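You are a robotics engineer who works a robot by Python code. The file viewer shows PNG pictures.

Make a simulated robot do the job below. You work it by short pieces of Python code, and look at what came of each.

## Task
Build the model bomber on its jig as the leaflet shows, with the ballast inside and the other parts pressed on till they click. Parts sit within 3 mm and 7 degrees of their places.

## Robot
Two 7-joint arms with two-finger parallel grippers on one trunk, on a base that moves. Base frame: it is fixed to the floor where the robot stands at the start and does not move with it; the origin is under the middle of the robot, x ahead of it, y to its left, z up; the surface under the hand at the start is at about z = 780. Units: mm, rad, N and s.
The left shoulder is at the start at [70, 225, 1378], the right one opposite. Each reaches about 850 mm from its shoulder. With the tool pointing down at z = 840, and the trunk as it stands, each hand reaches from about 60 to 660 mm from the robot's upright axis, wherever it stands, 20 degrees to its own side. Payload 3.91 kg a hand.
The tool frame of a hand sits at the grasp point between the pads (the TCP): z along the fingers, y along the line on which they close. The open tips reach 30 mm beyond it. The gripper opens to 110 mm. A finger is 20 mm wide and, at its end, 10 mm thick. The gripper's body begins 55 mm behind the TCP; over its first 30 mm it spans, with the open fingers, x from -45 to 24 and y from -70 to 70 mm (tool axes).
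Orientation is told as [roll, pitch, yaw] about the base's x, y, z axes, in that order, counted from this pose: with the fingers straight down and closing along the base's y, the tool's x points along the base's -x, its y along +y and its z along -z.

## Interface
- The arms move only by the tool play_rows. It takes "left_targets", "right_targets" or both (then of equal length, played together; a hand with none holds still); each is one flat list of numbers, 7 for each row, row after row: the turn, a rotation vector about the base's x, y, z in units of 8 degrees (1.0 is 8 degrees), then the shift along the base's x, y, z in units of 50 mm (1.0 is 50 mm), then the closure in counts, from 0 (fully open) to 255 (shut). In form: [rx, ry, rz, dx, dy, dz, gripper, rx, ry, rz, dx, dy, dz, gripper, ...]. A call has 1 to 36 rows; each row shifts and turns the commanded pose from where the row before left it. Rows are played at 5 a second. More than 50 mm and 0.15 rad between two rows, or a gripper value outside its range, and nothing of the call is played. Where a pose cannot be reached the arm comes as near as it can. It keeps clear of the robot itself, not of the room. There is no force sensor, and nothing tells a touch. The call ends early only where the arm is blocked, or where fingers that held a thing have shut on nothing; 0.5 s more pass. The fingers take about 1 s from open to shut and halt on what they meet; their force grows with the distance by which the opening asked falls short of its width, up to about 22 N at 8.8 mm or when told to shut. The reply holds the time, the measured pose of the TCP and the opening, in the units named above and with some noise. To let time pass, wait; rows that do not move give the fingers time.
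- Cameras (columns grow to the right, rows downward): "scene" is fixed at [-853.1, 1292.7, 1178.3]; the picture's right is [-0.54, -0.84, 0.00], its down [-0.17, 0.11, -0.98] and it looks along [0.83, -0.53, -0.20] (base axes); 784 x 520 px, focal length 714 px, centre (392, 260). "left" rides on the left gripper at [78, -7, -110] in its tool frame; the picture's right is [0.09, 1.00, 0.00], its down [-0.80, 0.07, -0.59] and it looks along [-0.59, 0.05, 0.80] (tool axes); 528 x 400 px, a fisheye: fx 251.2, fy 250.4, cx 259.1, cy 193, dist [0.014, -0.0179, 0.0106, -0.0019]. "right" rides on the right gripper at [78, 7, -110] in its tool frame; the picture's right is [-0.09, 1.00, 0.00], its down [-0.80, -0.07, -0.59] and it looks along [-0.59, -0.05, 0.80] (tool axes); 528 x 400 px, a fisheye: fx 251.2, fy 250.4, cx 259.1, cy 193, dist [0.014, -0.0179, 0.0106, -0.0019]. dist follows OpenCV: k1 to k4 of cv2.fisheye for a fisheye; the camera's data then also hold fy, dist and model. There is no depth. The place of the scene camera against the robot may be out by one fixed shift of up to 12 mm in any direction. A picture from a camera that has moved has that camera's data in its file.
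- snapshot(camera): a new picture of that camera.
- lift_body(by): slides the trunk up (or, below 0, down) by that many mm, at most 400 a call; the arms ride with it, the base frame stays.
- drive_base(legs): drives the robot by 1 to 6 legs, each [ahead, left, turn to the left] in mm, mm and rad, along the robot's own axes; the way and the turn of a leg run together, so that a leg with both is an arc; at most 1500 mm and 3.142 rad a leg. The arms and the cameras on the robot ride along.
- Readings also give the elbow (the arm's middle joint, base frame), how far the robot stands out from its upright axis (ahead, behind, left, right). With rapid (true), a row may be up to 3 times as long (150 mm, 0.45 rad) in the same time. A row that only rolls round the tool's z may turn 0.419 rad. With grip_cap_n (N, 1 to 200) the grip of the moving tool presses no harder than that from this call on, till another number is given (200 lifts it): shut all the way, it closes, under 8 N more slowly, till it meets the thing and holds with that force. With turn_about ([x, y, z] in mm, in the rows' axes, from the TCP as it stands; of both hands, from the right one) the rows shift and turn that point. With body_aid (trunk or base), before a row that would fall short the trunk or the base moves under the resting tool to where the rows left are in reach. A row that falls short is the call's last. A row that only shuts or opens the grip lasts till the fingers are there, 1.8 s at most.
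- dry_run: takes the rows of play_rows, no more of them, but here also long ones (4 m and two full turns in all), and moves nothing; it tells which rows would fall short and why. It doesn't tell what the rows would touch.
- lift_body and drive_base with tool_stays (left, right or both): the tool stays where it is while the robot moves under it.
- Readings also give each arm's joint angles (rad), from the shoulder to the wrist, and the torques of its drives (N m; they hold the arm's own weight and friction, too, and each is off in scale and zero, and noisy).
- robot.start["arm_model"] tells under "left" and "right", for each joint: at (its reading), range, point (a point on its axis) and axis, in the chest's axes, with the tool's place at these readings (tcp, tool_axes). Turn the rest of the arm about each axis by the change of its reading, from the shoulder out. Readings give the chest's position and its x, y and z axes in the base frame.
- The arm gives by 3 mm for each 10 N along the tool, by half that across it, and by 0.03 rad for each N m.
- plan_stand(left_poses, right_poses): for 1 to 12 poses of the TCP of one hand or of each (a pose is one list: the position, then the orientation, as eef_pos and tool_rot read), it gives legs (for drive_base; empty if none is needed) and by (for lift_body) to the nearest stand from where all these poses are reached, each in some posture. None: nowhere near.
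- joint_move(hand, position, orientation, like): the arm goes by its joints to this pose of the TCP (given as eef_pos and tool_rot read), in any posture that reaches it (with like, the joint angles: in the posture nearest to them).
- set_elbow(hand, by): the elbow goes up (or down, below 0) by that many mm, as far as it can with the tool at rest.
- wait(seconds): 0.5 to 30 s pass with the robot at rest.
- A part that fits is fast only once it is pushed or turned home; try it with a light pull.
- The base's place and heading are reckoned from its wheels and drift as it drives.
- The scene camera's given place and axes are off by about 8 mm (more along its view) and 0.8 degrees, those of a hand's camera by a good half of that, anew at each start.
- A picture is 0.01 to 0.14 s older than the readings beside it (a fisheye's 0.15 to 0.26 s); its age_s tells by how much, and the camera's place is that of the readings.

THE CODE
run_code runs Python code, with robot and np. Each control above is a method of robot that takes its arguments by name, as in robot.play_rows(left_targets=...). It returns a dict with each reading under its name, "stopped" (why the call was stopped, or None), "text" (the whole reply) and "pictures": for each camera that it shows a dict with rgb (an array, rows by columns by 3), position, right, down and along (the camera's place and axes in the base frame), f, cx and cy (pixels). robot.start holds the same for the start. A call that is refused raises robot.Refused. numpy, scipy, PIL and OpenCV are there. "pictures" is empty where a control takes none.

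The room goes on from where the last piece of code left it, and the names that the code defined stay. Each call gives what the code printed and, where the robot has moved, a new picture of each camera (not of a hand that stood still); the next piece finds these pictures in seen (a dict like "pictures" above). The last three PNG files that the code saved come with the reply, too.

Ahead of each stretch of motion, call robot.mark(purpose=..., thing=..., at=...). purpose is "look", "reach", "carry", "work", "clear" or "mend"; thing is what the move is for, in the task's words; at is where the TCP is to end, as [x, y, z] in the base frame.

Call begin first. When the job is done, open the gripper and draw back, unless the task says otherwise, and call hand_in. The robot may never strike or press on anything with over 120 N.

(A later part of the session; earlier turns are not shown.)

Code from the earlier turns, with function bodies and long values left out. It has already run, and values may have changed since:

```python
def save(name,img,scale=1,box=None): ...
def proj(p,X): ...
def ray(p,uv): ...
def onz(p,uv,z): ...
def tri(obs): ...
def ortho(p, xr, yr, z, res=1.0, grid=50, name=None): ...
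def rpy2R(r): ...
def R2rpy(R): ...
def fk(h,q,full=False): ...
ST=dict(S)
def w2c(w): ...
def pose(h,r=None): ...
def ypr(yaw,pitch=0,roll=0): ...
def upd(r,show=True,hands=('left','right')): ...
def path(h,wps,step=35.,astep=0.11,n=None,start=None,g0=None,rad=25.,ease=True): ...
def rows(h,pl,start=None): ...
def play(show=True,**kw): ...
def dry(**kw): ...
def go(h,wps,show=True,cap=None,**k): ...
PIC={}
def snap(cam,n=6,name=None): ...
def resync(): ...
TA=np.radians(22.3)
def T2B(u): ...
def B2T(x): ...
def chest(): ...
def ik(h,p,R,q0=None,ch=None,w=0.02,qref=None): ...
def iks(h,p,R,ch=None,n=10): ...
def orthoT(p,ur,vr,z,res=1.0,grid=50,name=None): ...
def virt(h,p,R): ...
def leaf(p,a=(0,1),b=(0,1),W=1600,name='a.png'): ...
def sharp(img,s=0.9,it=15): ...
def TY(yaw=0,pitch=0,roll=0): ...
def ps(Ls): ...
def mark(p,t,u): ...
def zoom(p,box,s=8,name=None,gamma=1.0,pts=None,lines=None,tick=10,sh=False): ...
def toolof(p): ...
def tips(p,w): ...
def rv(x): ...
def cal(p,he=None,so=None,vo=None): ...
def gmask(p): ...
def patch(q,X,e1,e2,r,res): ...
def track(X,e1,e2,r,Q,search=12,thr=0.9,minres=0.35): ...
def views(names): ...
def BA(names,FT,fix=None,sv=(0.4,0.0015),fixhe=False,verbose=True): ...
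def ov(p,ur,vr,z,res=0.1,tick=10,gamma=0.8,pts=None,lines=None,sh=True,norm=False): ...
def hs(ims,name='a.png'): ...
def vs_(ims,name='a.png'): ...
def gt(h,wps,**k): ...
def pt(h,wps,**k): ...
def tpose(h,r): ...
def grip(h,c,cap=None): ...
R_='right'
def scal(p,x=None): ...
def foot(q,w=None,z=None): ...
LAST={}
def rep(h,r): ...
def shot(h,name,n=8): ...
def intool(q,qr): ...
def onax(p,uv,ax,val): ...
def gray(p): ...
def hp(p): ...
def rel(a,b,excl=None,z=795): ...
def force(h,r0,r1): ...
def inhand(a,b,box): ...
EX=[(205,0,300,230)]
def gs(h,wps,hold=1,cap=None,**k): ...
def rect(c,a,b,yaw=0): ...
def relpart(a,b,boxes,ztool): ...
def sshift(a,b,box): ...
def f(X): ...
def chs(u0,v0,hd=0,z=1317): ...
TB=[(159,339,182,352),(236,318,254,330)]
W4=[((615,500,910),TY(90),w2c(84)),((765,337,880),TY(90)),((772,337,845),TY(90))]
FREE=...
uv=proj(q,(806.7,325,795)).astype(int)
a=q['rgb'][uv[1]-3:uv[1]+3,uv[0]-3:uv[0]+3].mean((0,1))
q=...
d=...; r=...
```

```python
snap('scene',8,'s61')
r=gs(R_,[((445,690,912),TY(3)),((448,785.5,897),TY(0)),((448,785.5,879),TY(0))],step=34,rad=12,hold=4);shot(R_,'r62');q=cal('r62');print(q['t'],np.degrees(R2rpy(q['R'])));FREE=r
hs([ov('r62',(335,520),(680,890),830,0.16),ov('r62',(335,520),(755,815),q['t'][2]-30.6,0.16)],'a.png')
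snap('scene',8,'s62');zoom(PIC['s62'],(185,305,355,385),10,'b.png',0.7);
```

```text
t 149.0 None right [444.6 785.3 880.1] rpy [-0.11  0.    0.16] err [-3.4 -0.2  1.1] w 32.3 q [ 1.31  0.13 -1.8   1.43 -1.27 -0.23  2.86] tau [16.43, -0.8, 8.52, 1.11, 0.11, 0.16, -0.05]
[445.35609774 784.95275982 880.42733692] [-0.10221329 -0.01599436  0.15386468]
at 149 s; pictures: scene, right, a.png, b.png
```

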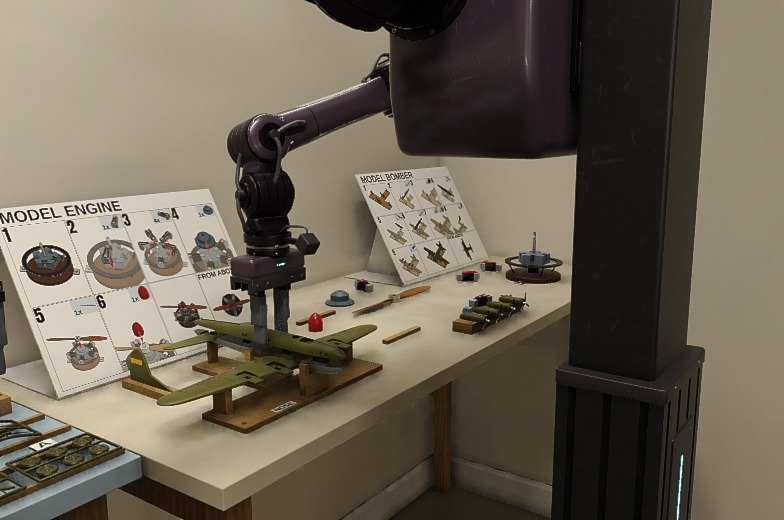

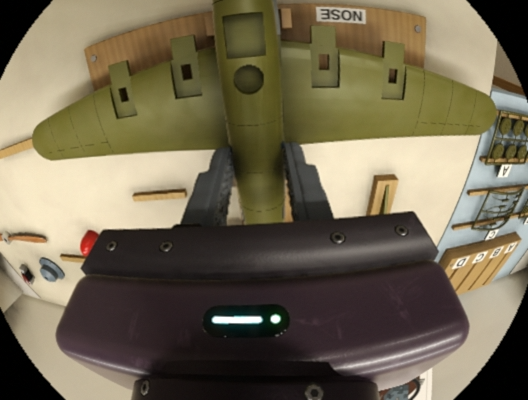

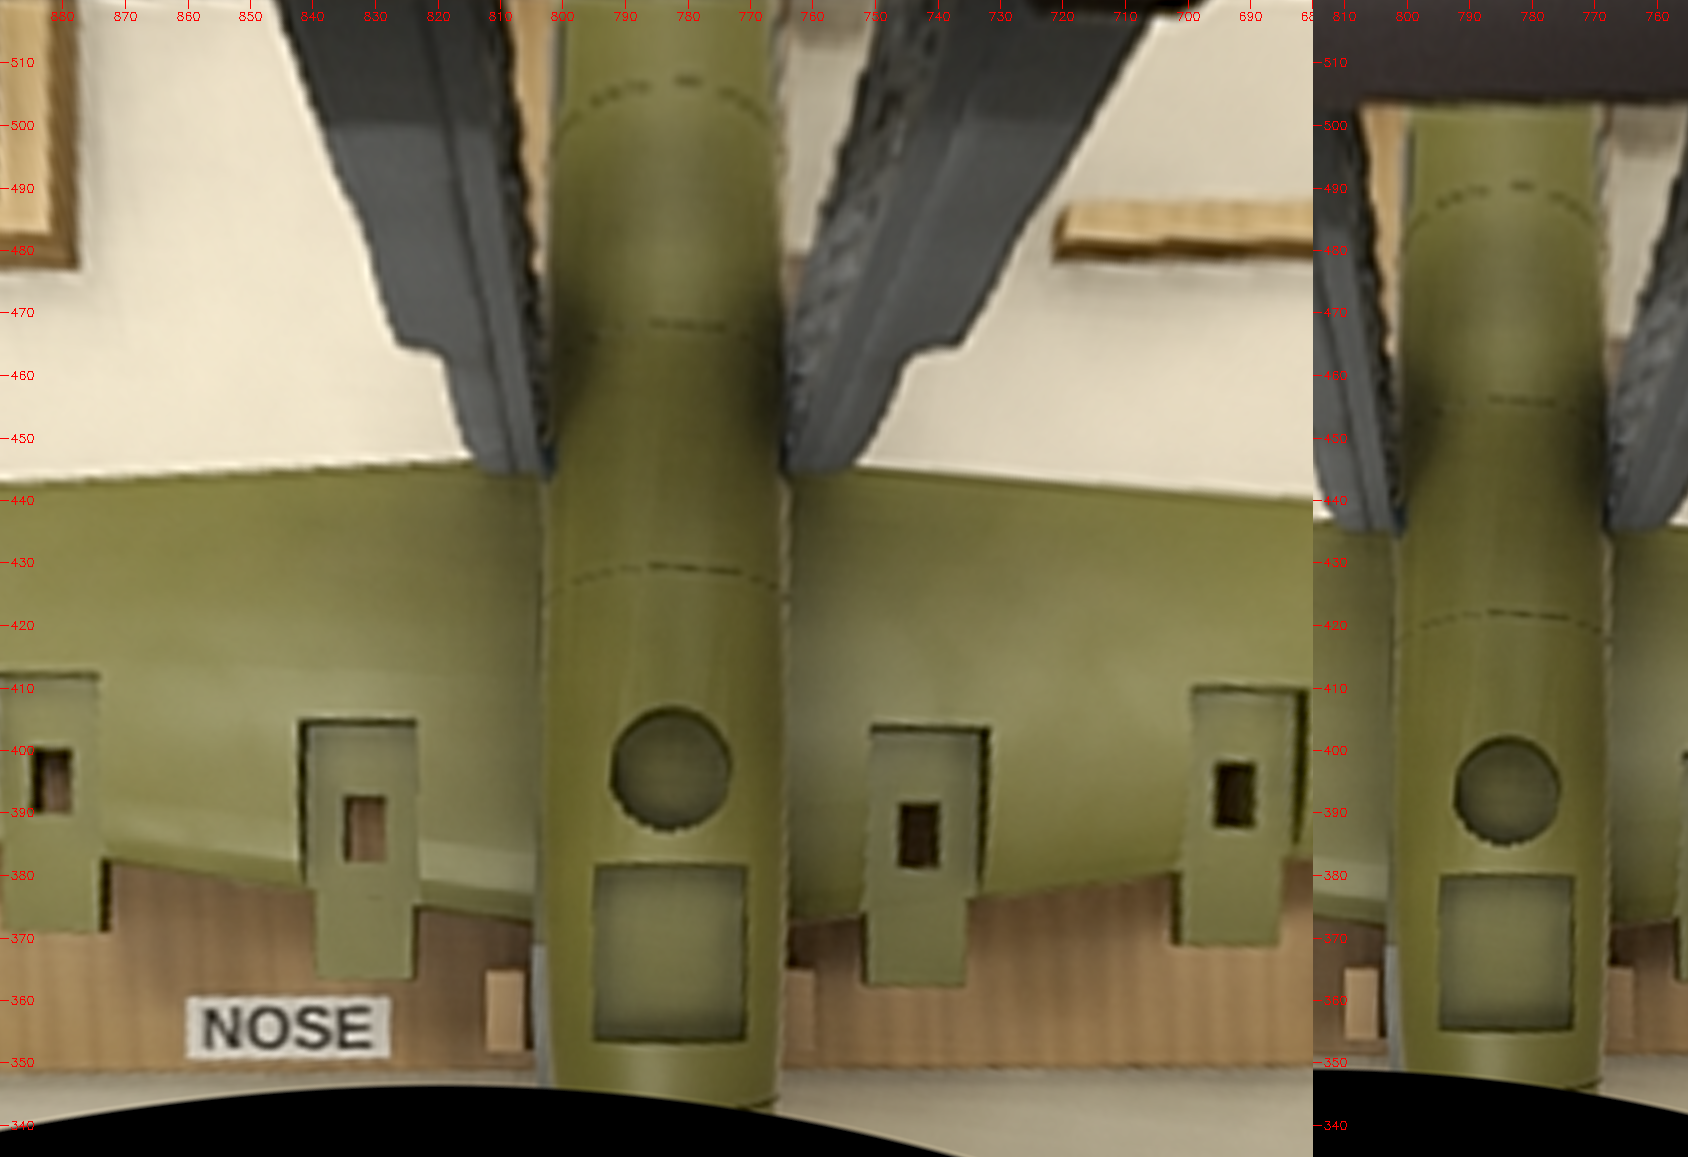

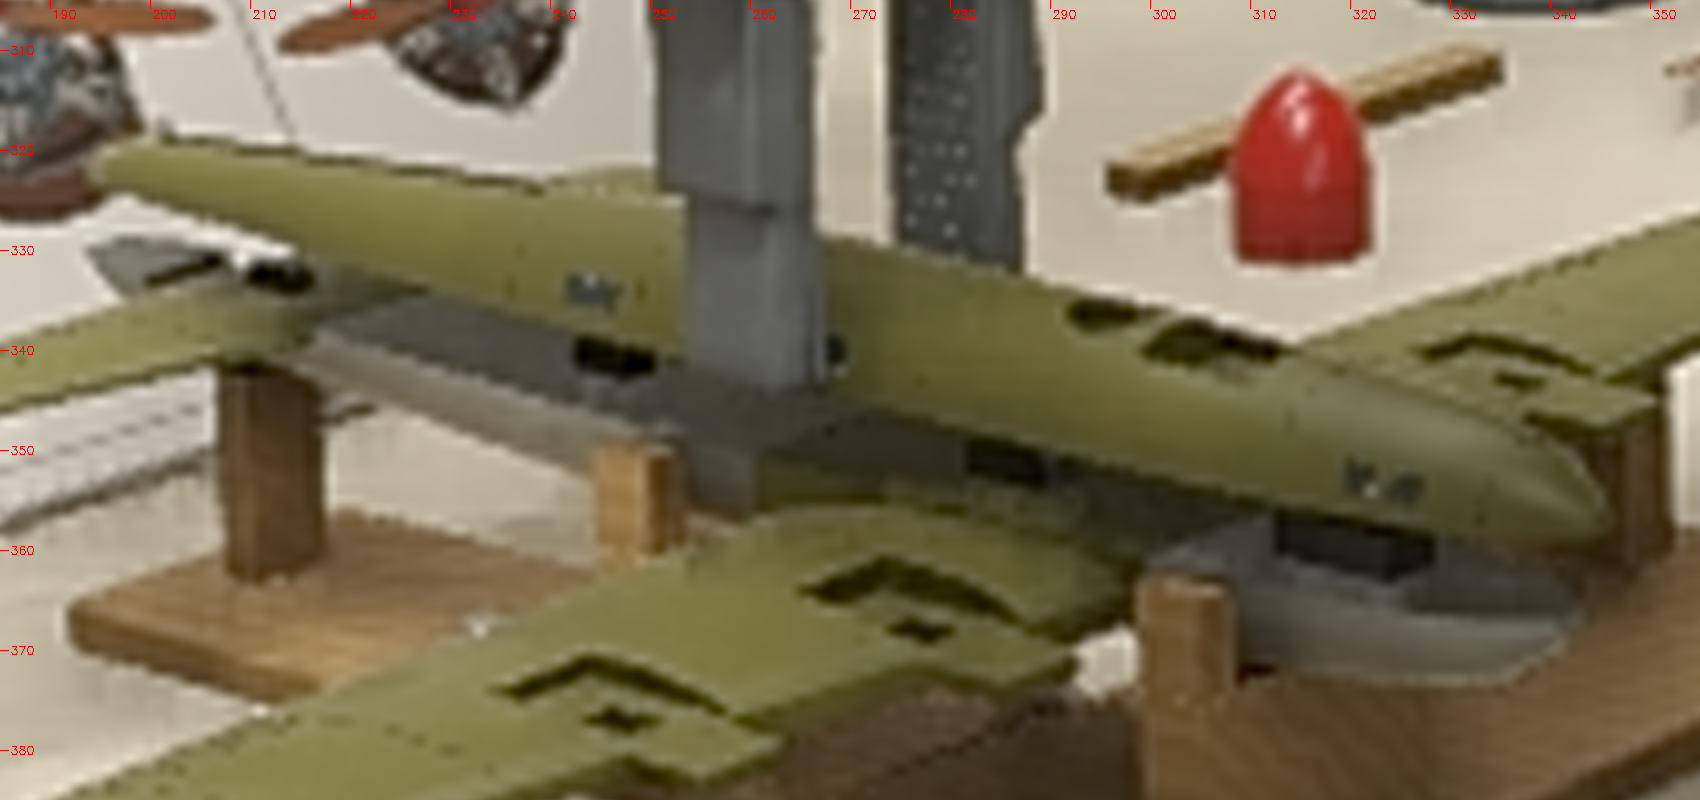

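```python
r=gs(R_,[((449.5,787.0,873),TY(-0.5))],step=2.5,hold=4);shot(R_,'r63');q=cal('r63');print(q['t'],np.degrees(R2rpy(q['R'])),force(R_,FREE,r))
hs([ov('r63',(335,520),(680,895),830,0.16),ov('r63',(335,520),(755,815),q['t'][2]-30.6,0.16)],'a.png')
snap('scene',10,'s63')
vs_([np.hstack([zoom(PIC[k],(186,314,216,340),25,None,0.7,tick=5),zoom(PIC[k],(322,348,352,374),25,None,0.6,tick=5)]) for k in ('s61','s63')],'b.png')
```

```text
t 150.7 None right [449.2 786.5 873.2] rpy [-0.17  0.52 -0.36] err [-0.3 -0.5  0.2] w 32.3 q [ 1.3   0.12 -1.81  1.4  -1.26 -0.22  2.85] tau [15.81, -0.6, 7.77, 0.59, 0.2, -0.25, -0.02]
[449.53471425 786.35810135 873.41364365] [-0.16248574  0.51353223 -0.3425063 ] [ 1.4  0.1 -3.4]
at 151 s; pictures: scene, right, a.png, b.png
```

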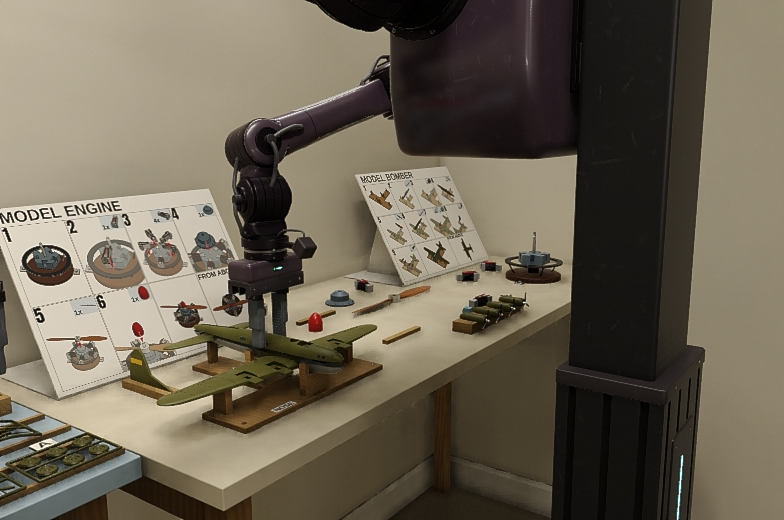

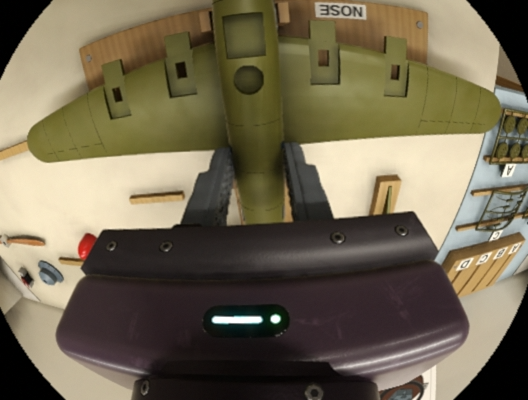

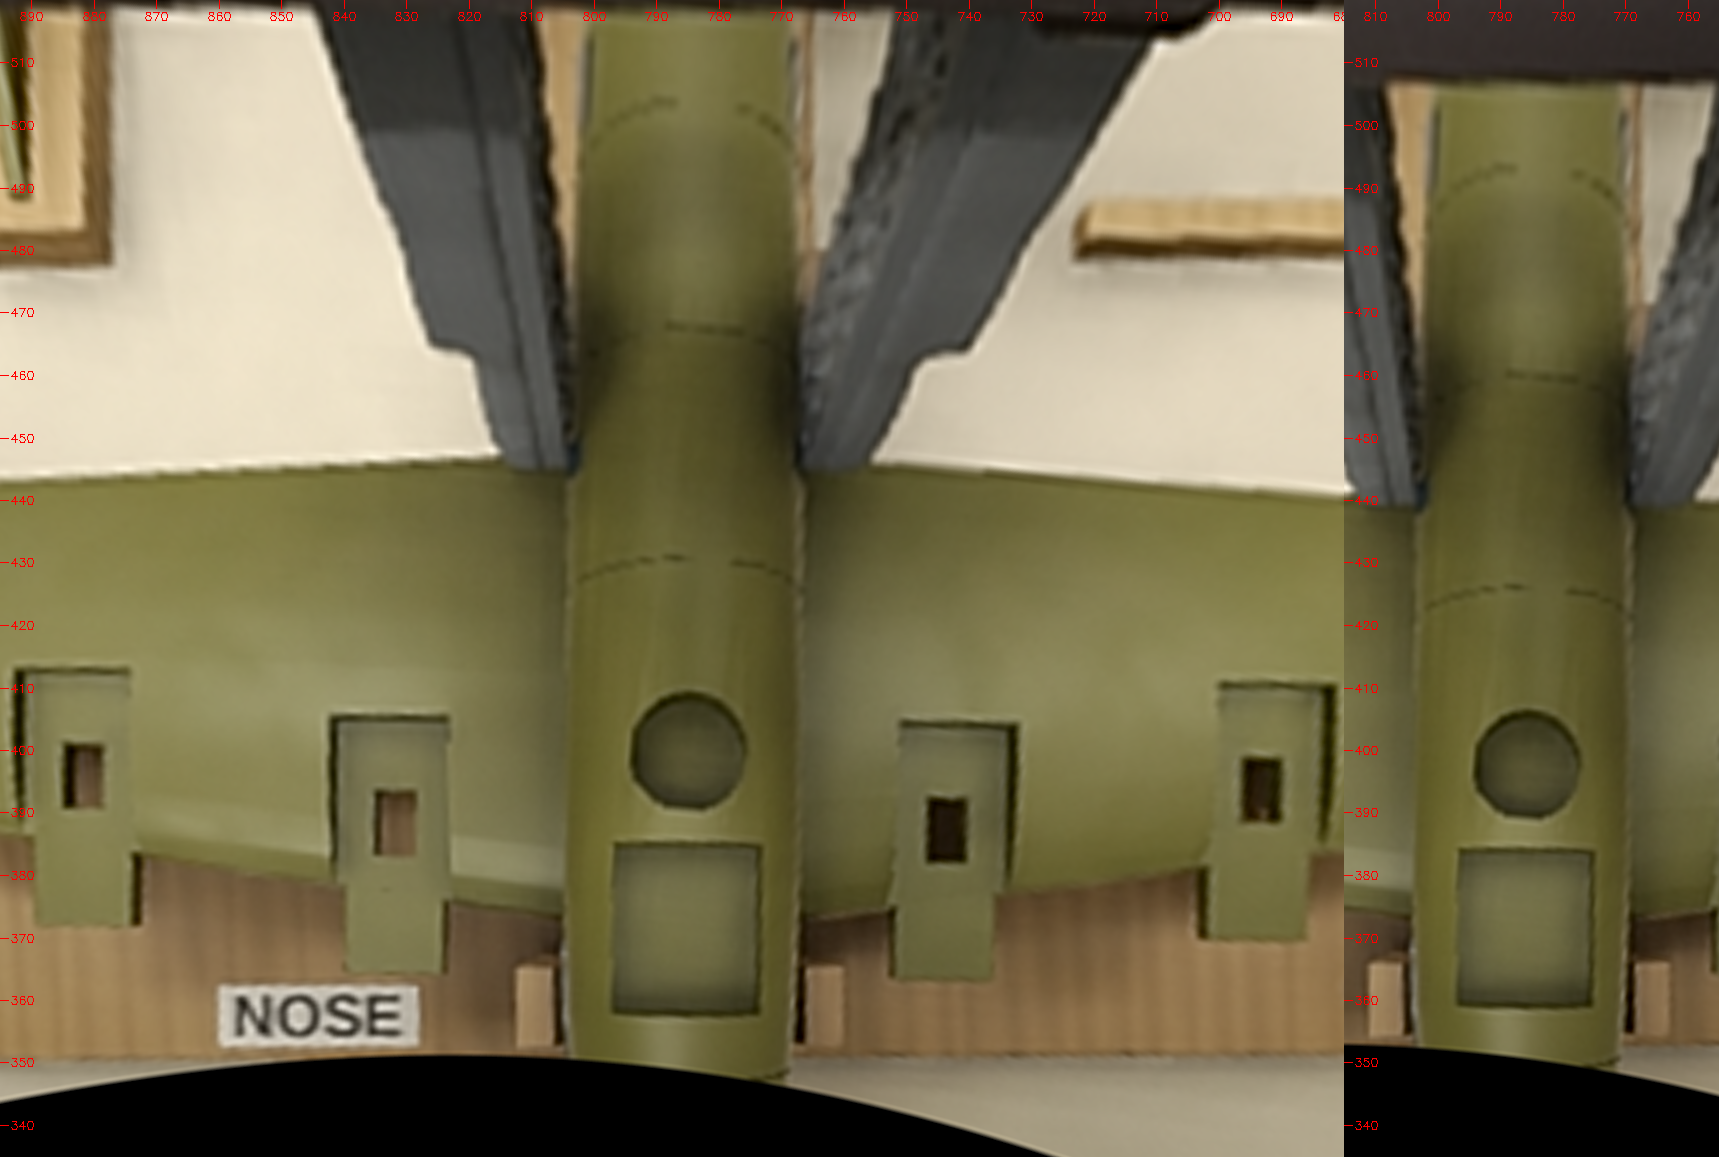

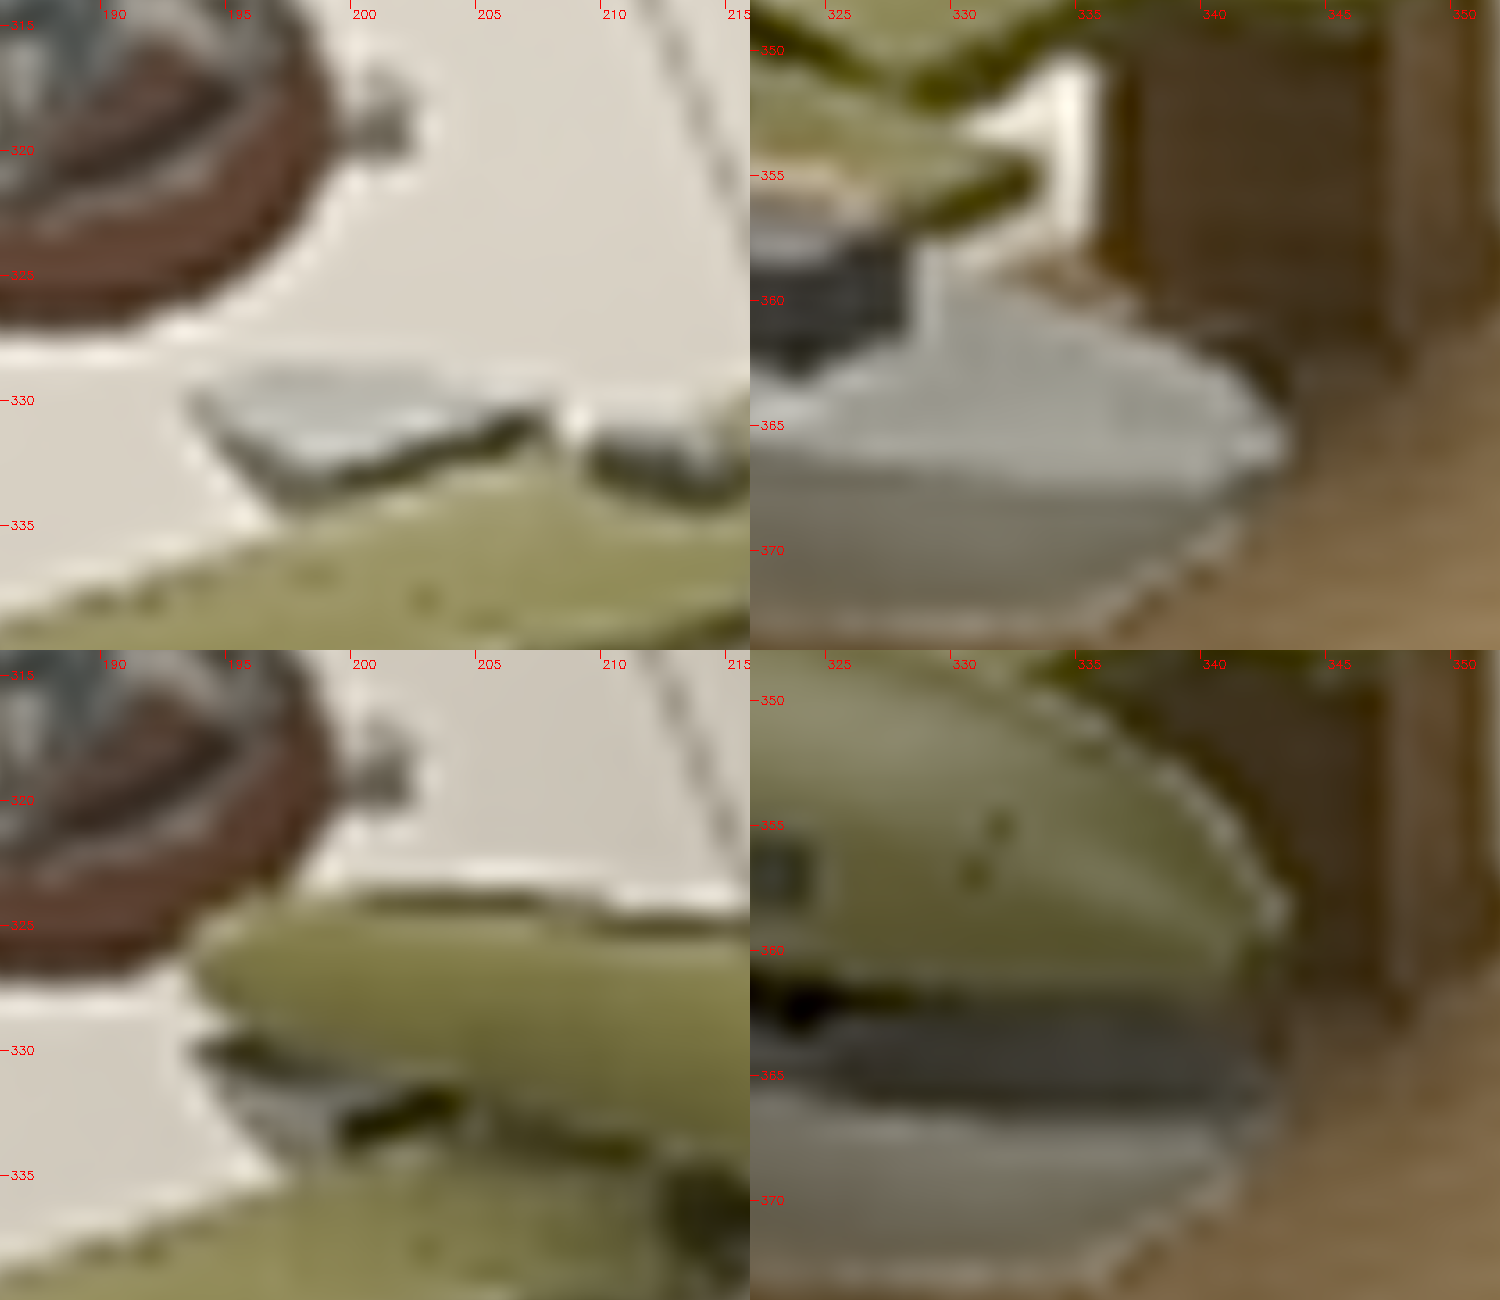

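```python
mark('work','upper fuselage half',(449.2,788.2,866))
r=gs(R_,[((449.1,788.2,873.3),TY(-0.7)),((449.1,788.2,870),TY(-0.7))],step=1.4,rad=0.4,hold=3);shot(R_,'r64');q=cal('r64');print(q['t'],np.degrees(R2rpy(q['R'])),force(R_,FREE,r))
hs([ov('r64',(335,520),(680,895),830,0.16),ov('r64',(335,520),(755,815),q['t'][2]-30.6,0.16)],'a.png')
snap('scene',10,'s64');zoom(PIC['s64'],(185,305,355,385),10,'b.png',0.7);inhand('r62','r64',(220,8,270,98))
```

```text
t 152.4 None right [448.6 788.2 872.5] rpy [-0.17  0.4  -0.47] err [-0.5  0.   2.5] w 32.3 q [ 1.29  0.11 -1.81  1.38 -1.26 -0.22  2.85] tau [14.08, -1.09, 7.05, 0.37, 0.56, -0.24, -0.01]
[449.37836002 787.77155562 872.69085594] [-0.08974349  0.31812496 -0.46176021] [ 1.7  1.6 -8.1]
part in picture moved [-0.21  0.7 ] 0.96
at 153 s; pictures: scene, a.png, b.png
```

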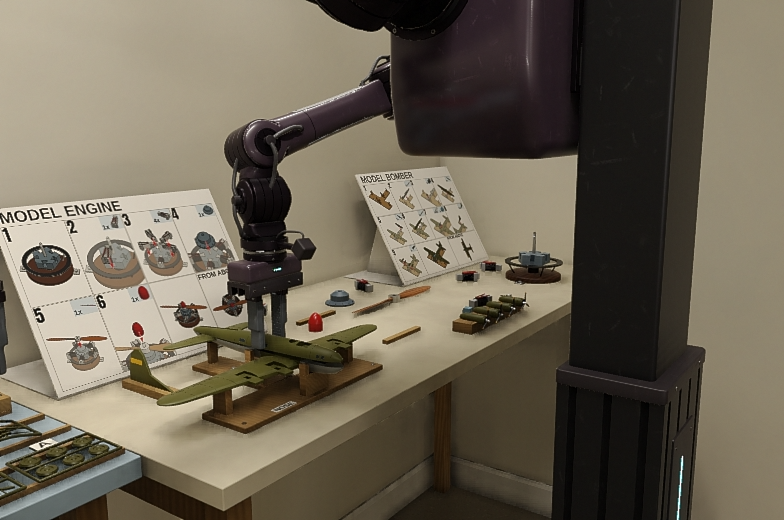

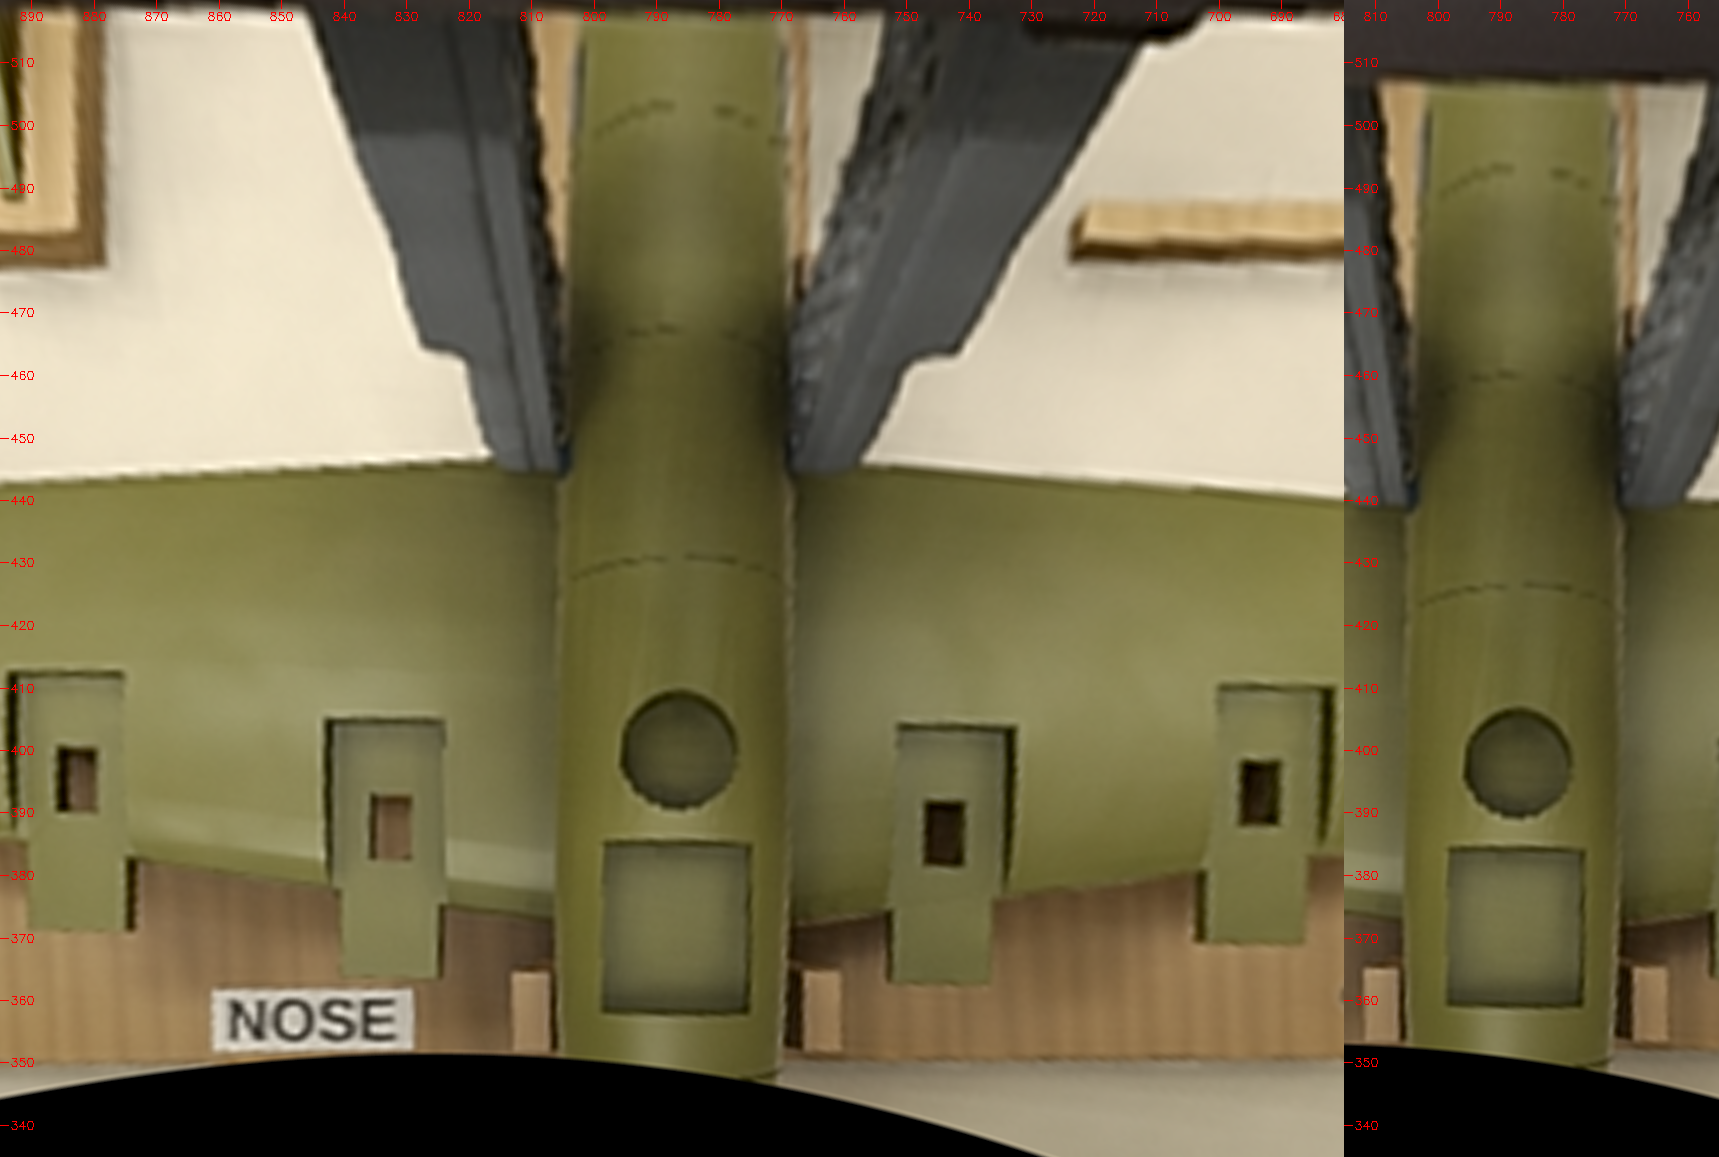

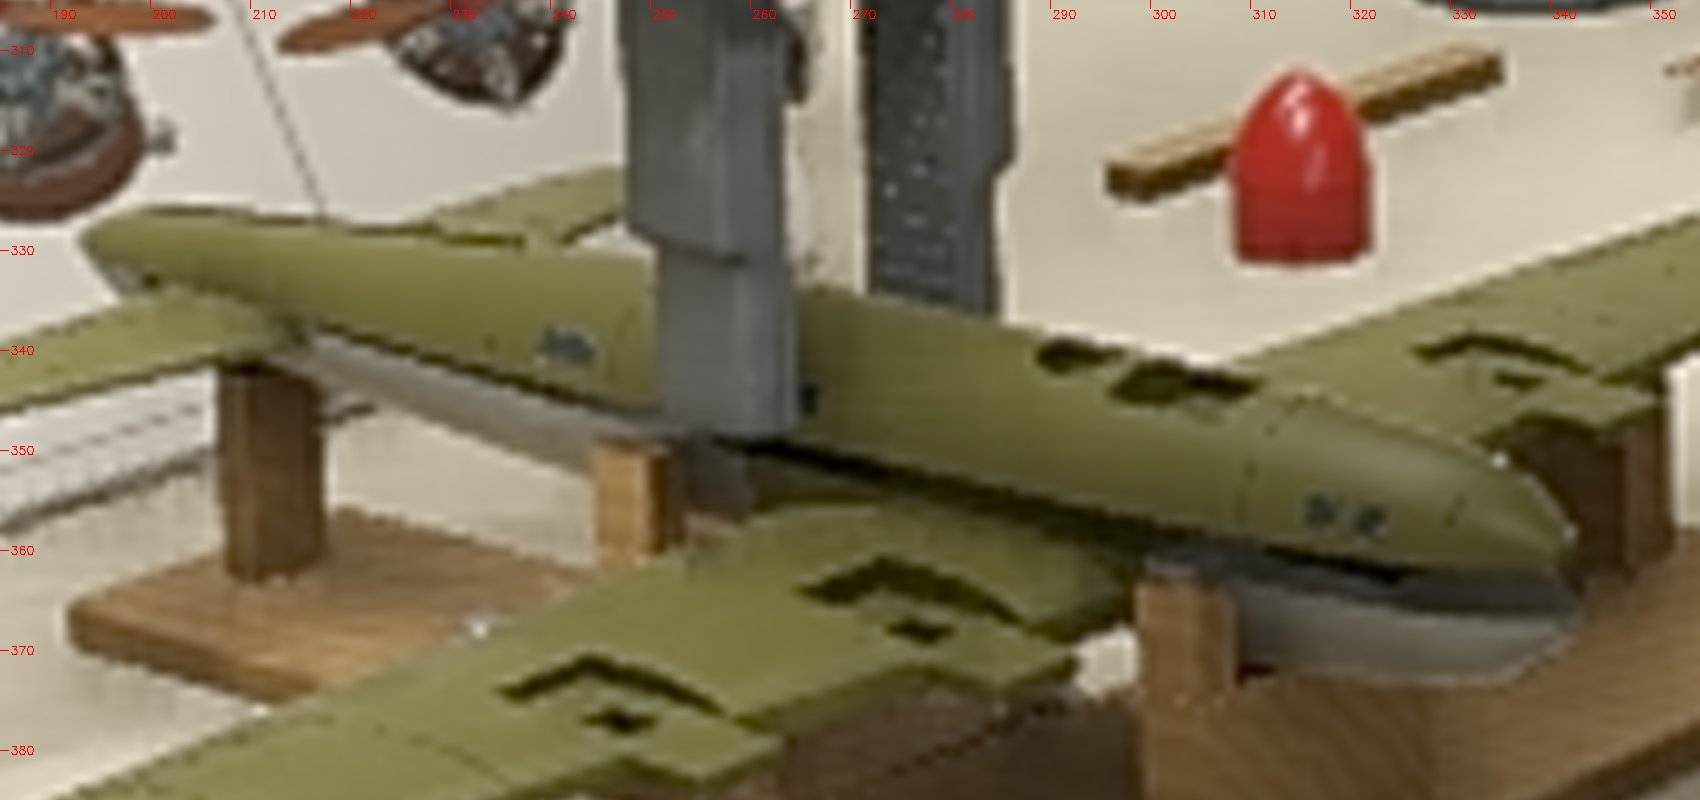

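```python
pl=[(T2B(p),TY(-0.8),255) for p in ((448.6,788.4,872),(448.0,788.5,872.6),(447.4,788.5,872.6),(447.4,788.5,871.5))];pl+=[pl[-1]]*3
r=rep(R_,play(False,right=pl));shot(R_,'r65');q=cal('r65');print(q['t'],np.degrees(R2rpy(q['R'])),force(R_,FREE,r))
hs([ov('r65',(335,520),(680,895),830,0.16),ov('r65',(335,520),(755,815),q['t'][2]-30.6,0.16)],'a.png')
snap('scene',10,'s65');zoom(PIC['s65'],(185,305,355,385),10,'b.png',0.7);inhand('r62','r65',(220,8,270,98))
```

```text
t 154.2 None right [448.5 787.1 872.2] rpy [ 0.    0.   -0.47] err [ 1.1 -1.4  0.7] w 32.3 q [ 1.29  0.12 -1.81  1.4  -1.25 -0.24  2.86] tau [15.09, -1.24, 8.22, 1.5, -0.04, 0.52, -0.04]
[448.09680051 787.01160099 871.87227411] [-0.03451027 -0.12304795 -0.46685672] [-1.8  0.1 -0.9]
part in picture moved [-0.21  0.74] 0.96
at 154 s; pictures: scene, a.png, b.png
```

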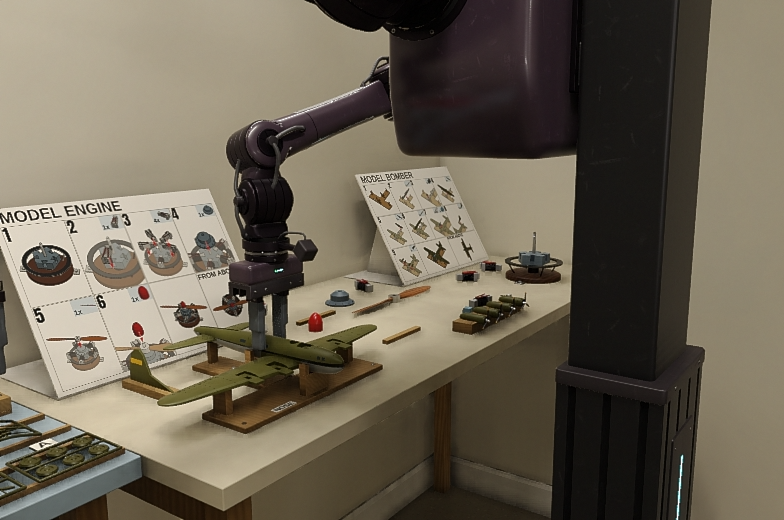

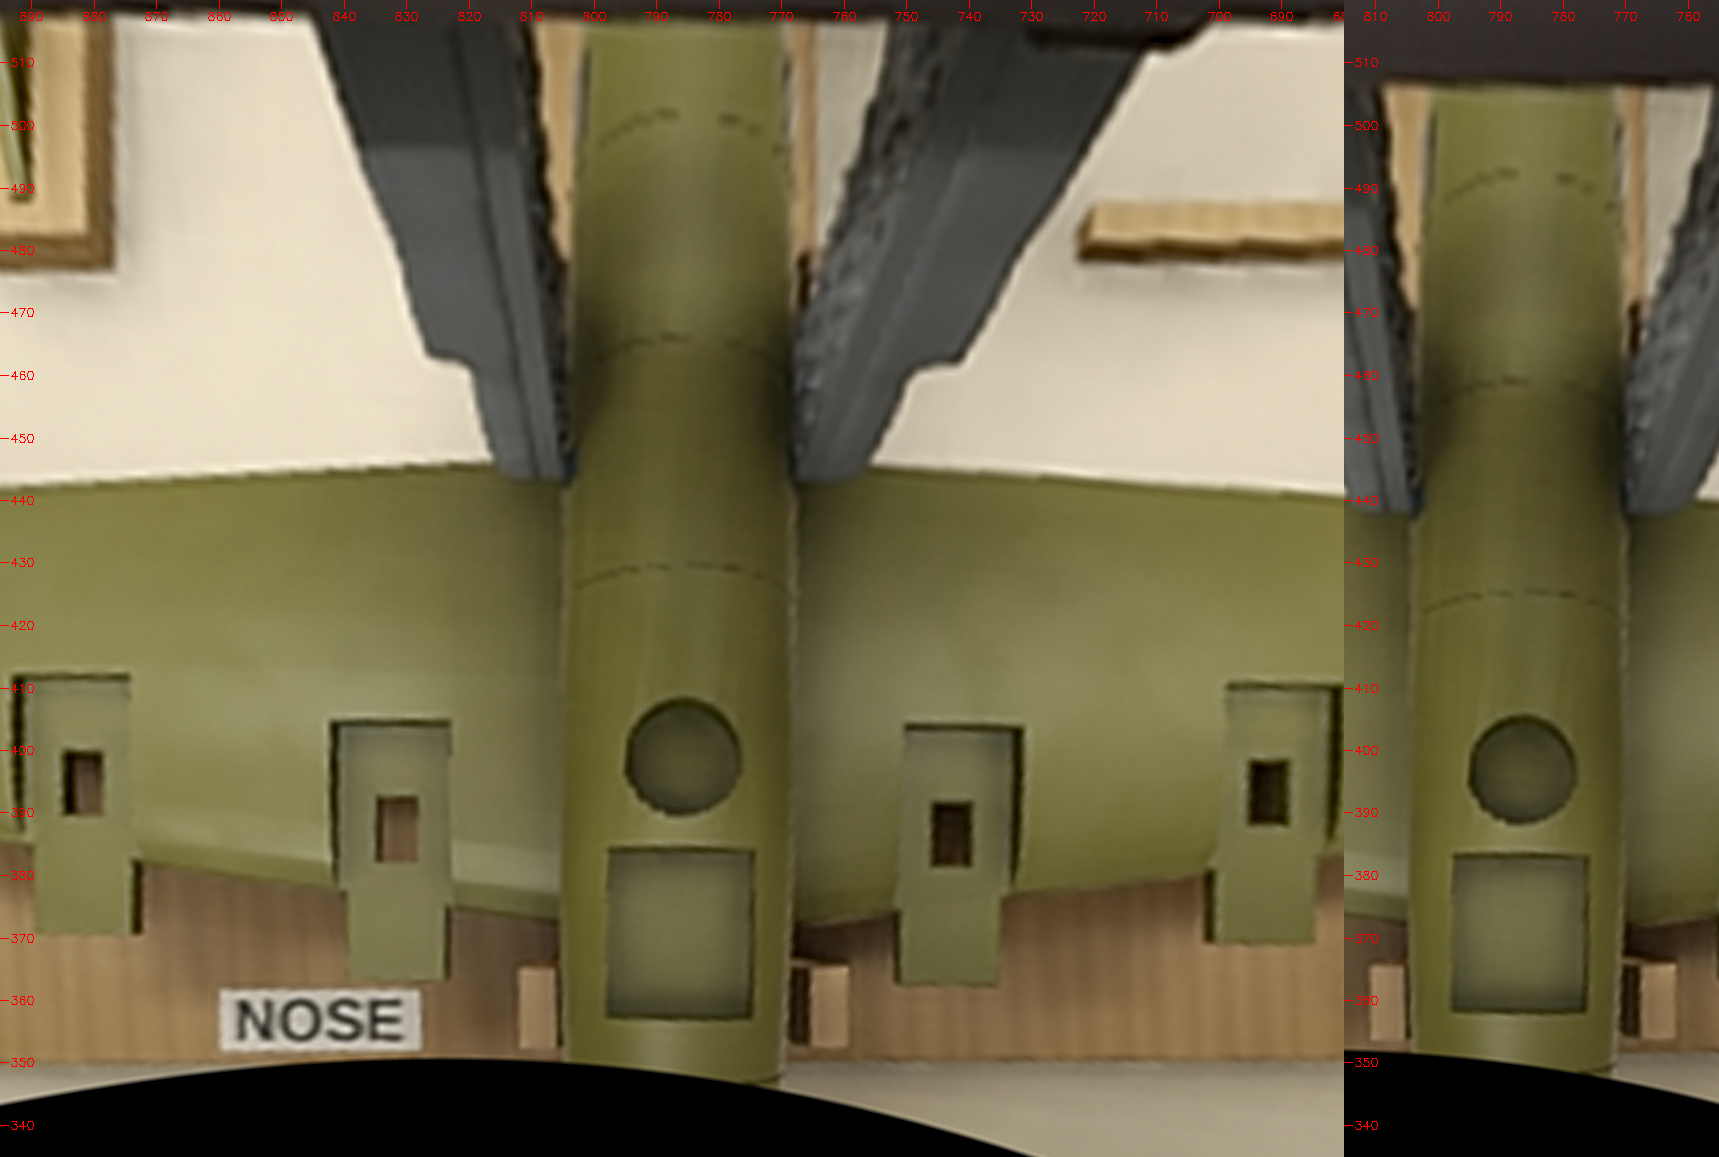

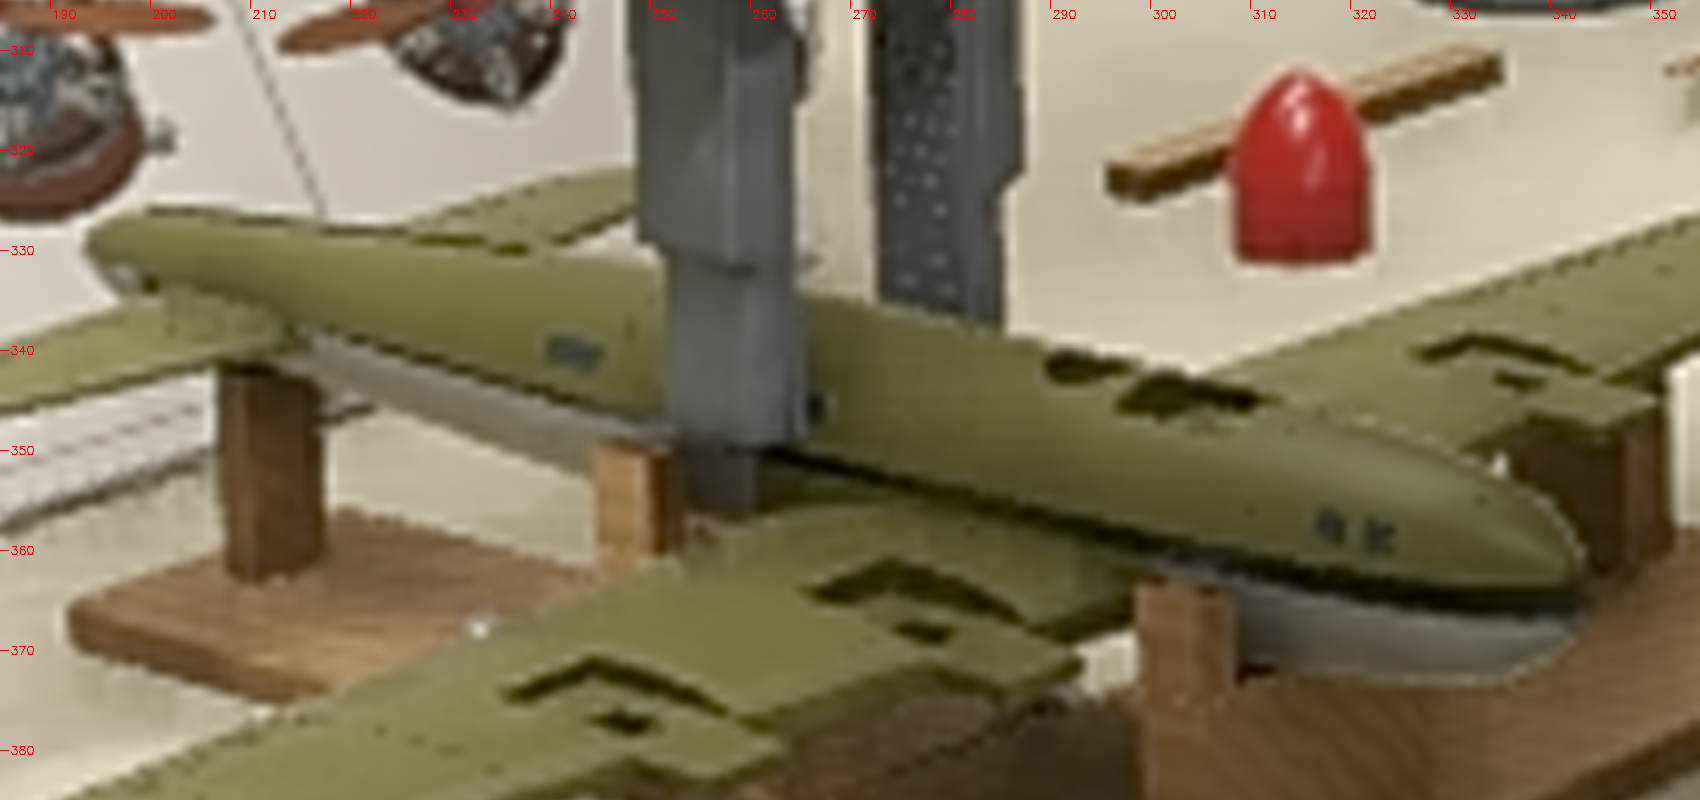

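```python
r=gs(R_,[((447.6,788.3,861.5),TY(-0.6))],step=2.5,hold=3);shot(R_,'r66');q=cal('r66');print(q['t'],np.degrees(R2rpy(q['R'])),force(R_,FREE,r))
snap('scene',10,'s66');zoom(PIC['s66'],(185,305,355,385),10,'b.png',0.7);inhand('r62','r66',(220,8,270,98));rel('r65','r66',EX,z=820);
```

```text
t 156.1 None right [447.7 787.6 869. ] rpy [-0.17 -0.46 -0.41] err [ 0.1 -0.7  7.5] w 32.3 q [ 1.28  0.11 -1.81  1.39 -1.25 -0.24  2.85] tau [10.2, -2.14, 5.33, 0.76, 0.94, 0.67, -0.02]
[447.75173293 787.42055456 868.8137434 ] [-0.14550763 -0.45297736 -0.38497586] [ -1.1   4.  -16.1]
part in picture moved [-0.16  0.43] 0.96
moved [ 0.13 -0.12 -2.89] [-0.17 -0.41  0.03] n 156 res 0.15
at 156 s; pictures: scene, right, b.png
```

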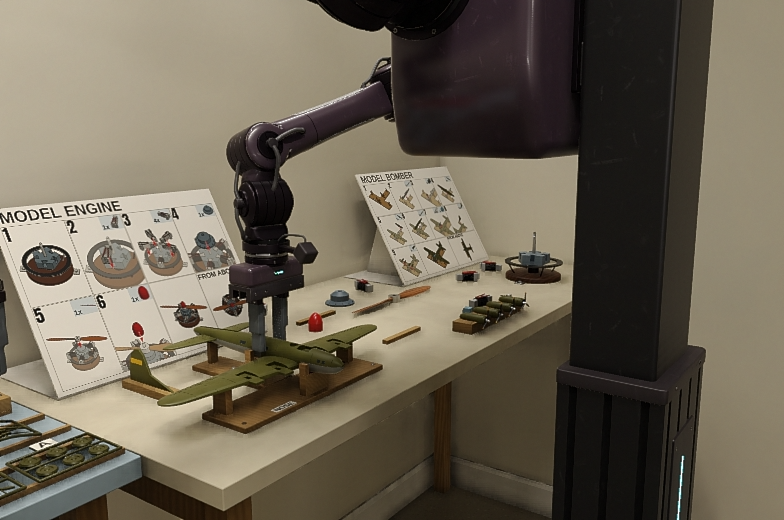

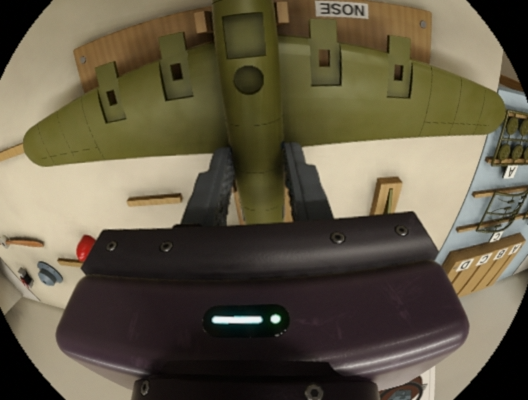

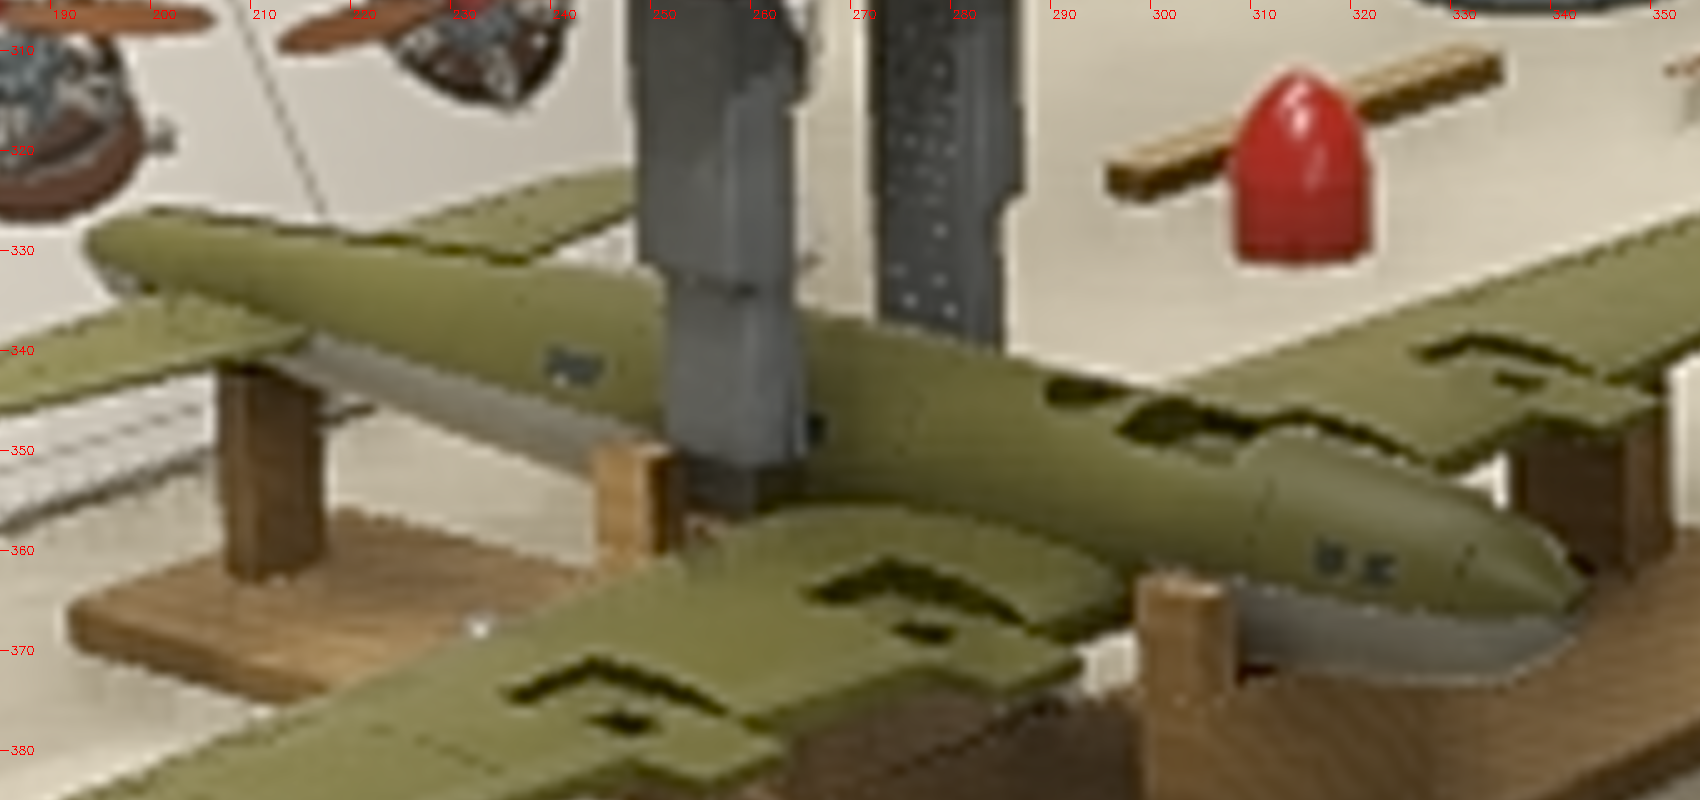

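```python
r=gs(R_,[((447.8,788.0,870.3),TY(-0.5,-0.3))],step=3,hold=3);shot(R_,'r67');print(force(R_,FREE,r))
snap('scene',10,'s67');zoom(PIC['s67'],(185,305,355,385),10,'b.png',0.7)
print('upper',sshift('s66','s67',(236,337,248,346)),sshift('s66','s67',(314,357,327,365)),'wing',sshift('s66','s67',(233,367,264,380)),sshift('s66','s67',(355,320,380,334)),'lower',sshift('s66','s67',(312,368,345,377)),'tail',sshift('s66','s67',TB[0]))
inhand('r66','r67',(310,40,338,72));inhand('r66','r67',(162,55,192,90))
```

```text
t 157.8 None right [447.4 787.3 868.7] rpy [-0.17 -0.46 -0.41] err [-0.4 -0.7 -1.6] w 32.3 q [ 1.28  0.12 -1.81  1.4  -1.25 -0.24  2.85] tau [16.25, -1.94, 8.78, 0.86, 0.2, 0.17, -0.08]
[ 0.1  0.8 -0.3]
upper [-0.08 -1.25] [ 0.02 -1.6 ] wing None [-0.09 -1.22] lower [-0.09 -1.31] tail [-0.2  -0.82]
part in picture moved [0.08 0.15] 0.99
part in picture moved [0.1  0.01] 1.0
at 158 s; pictures: scene, b.png
```

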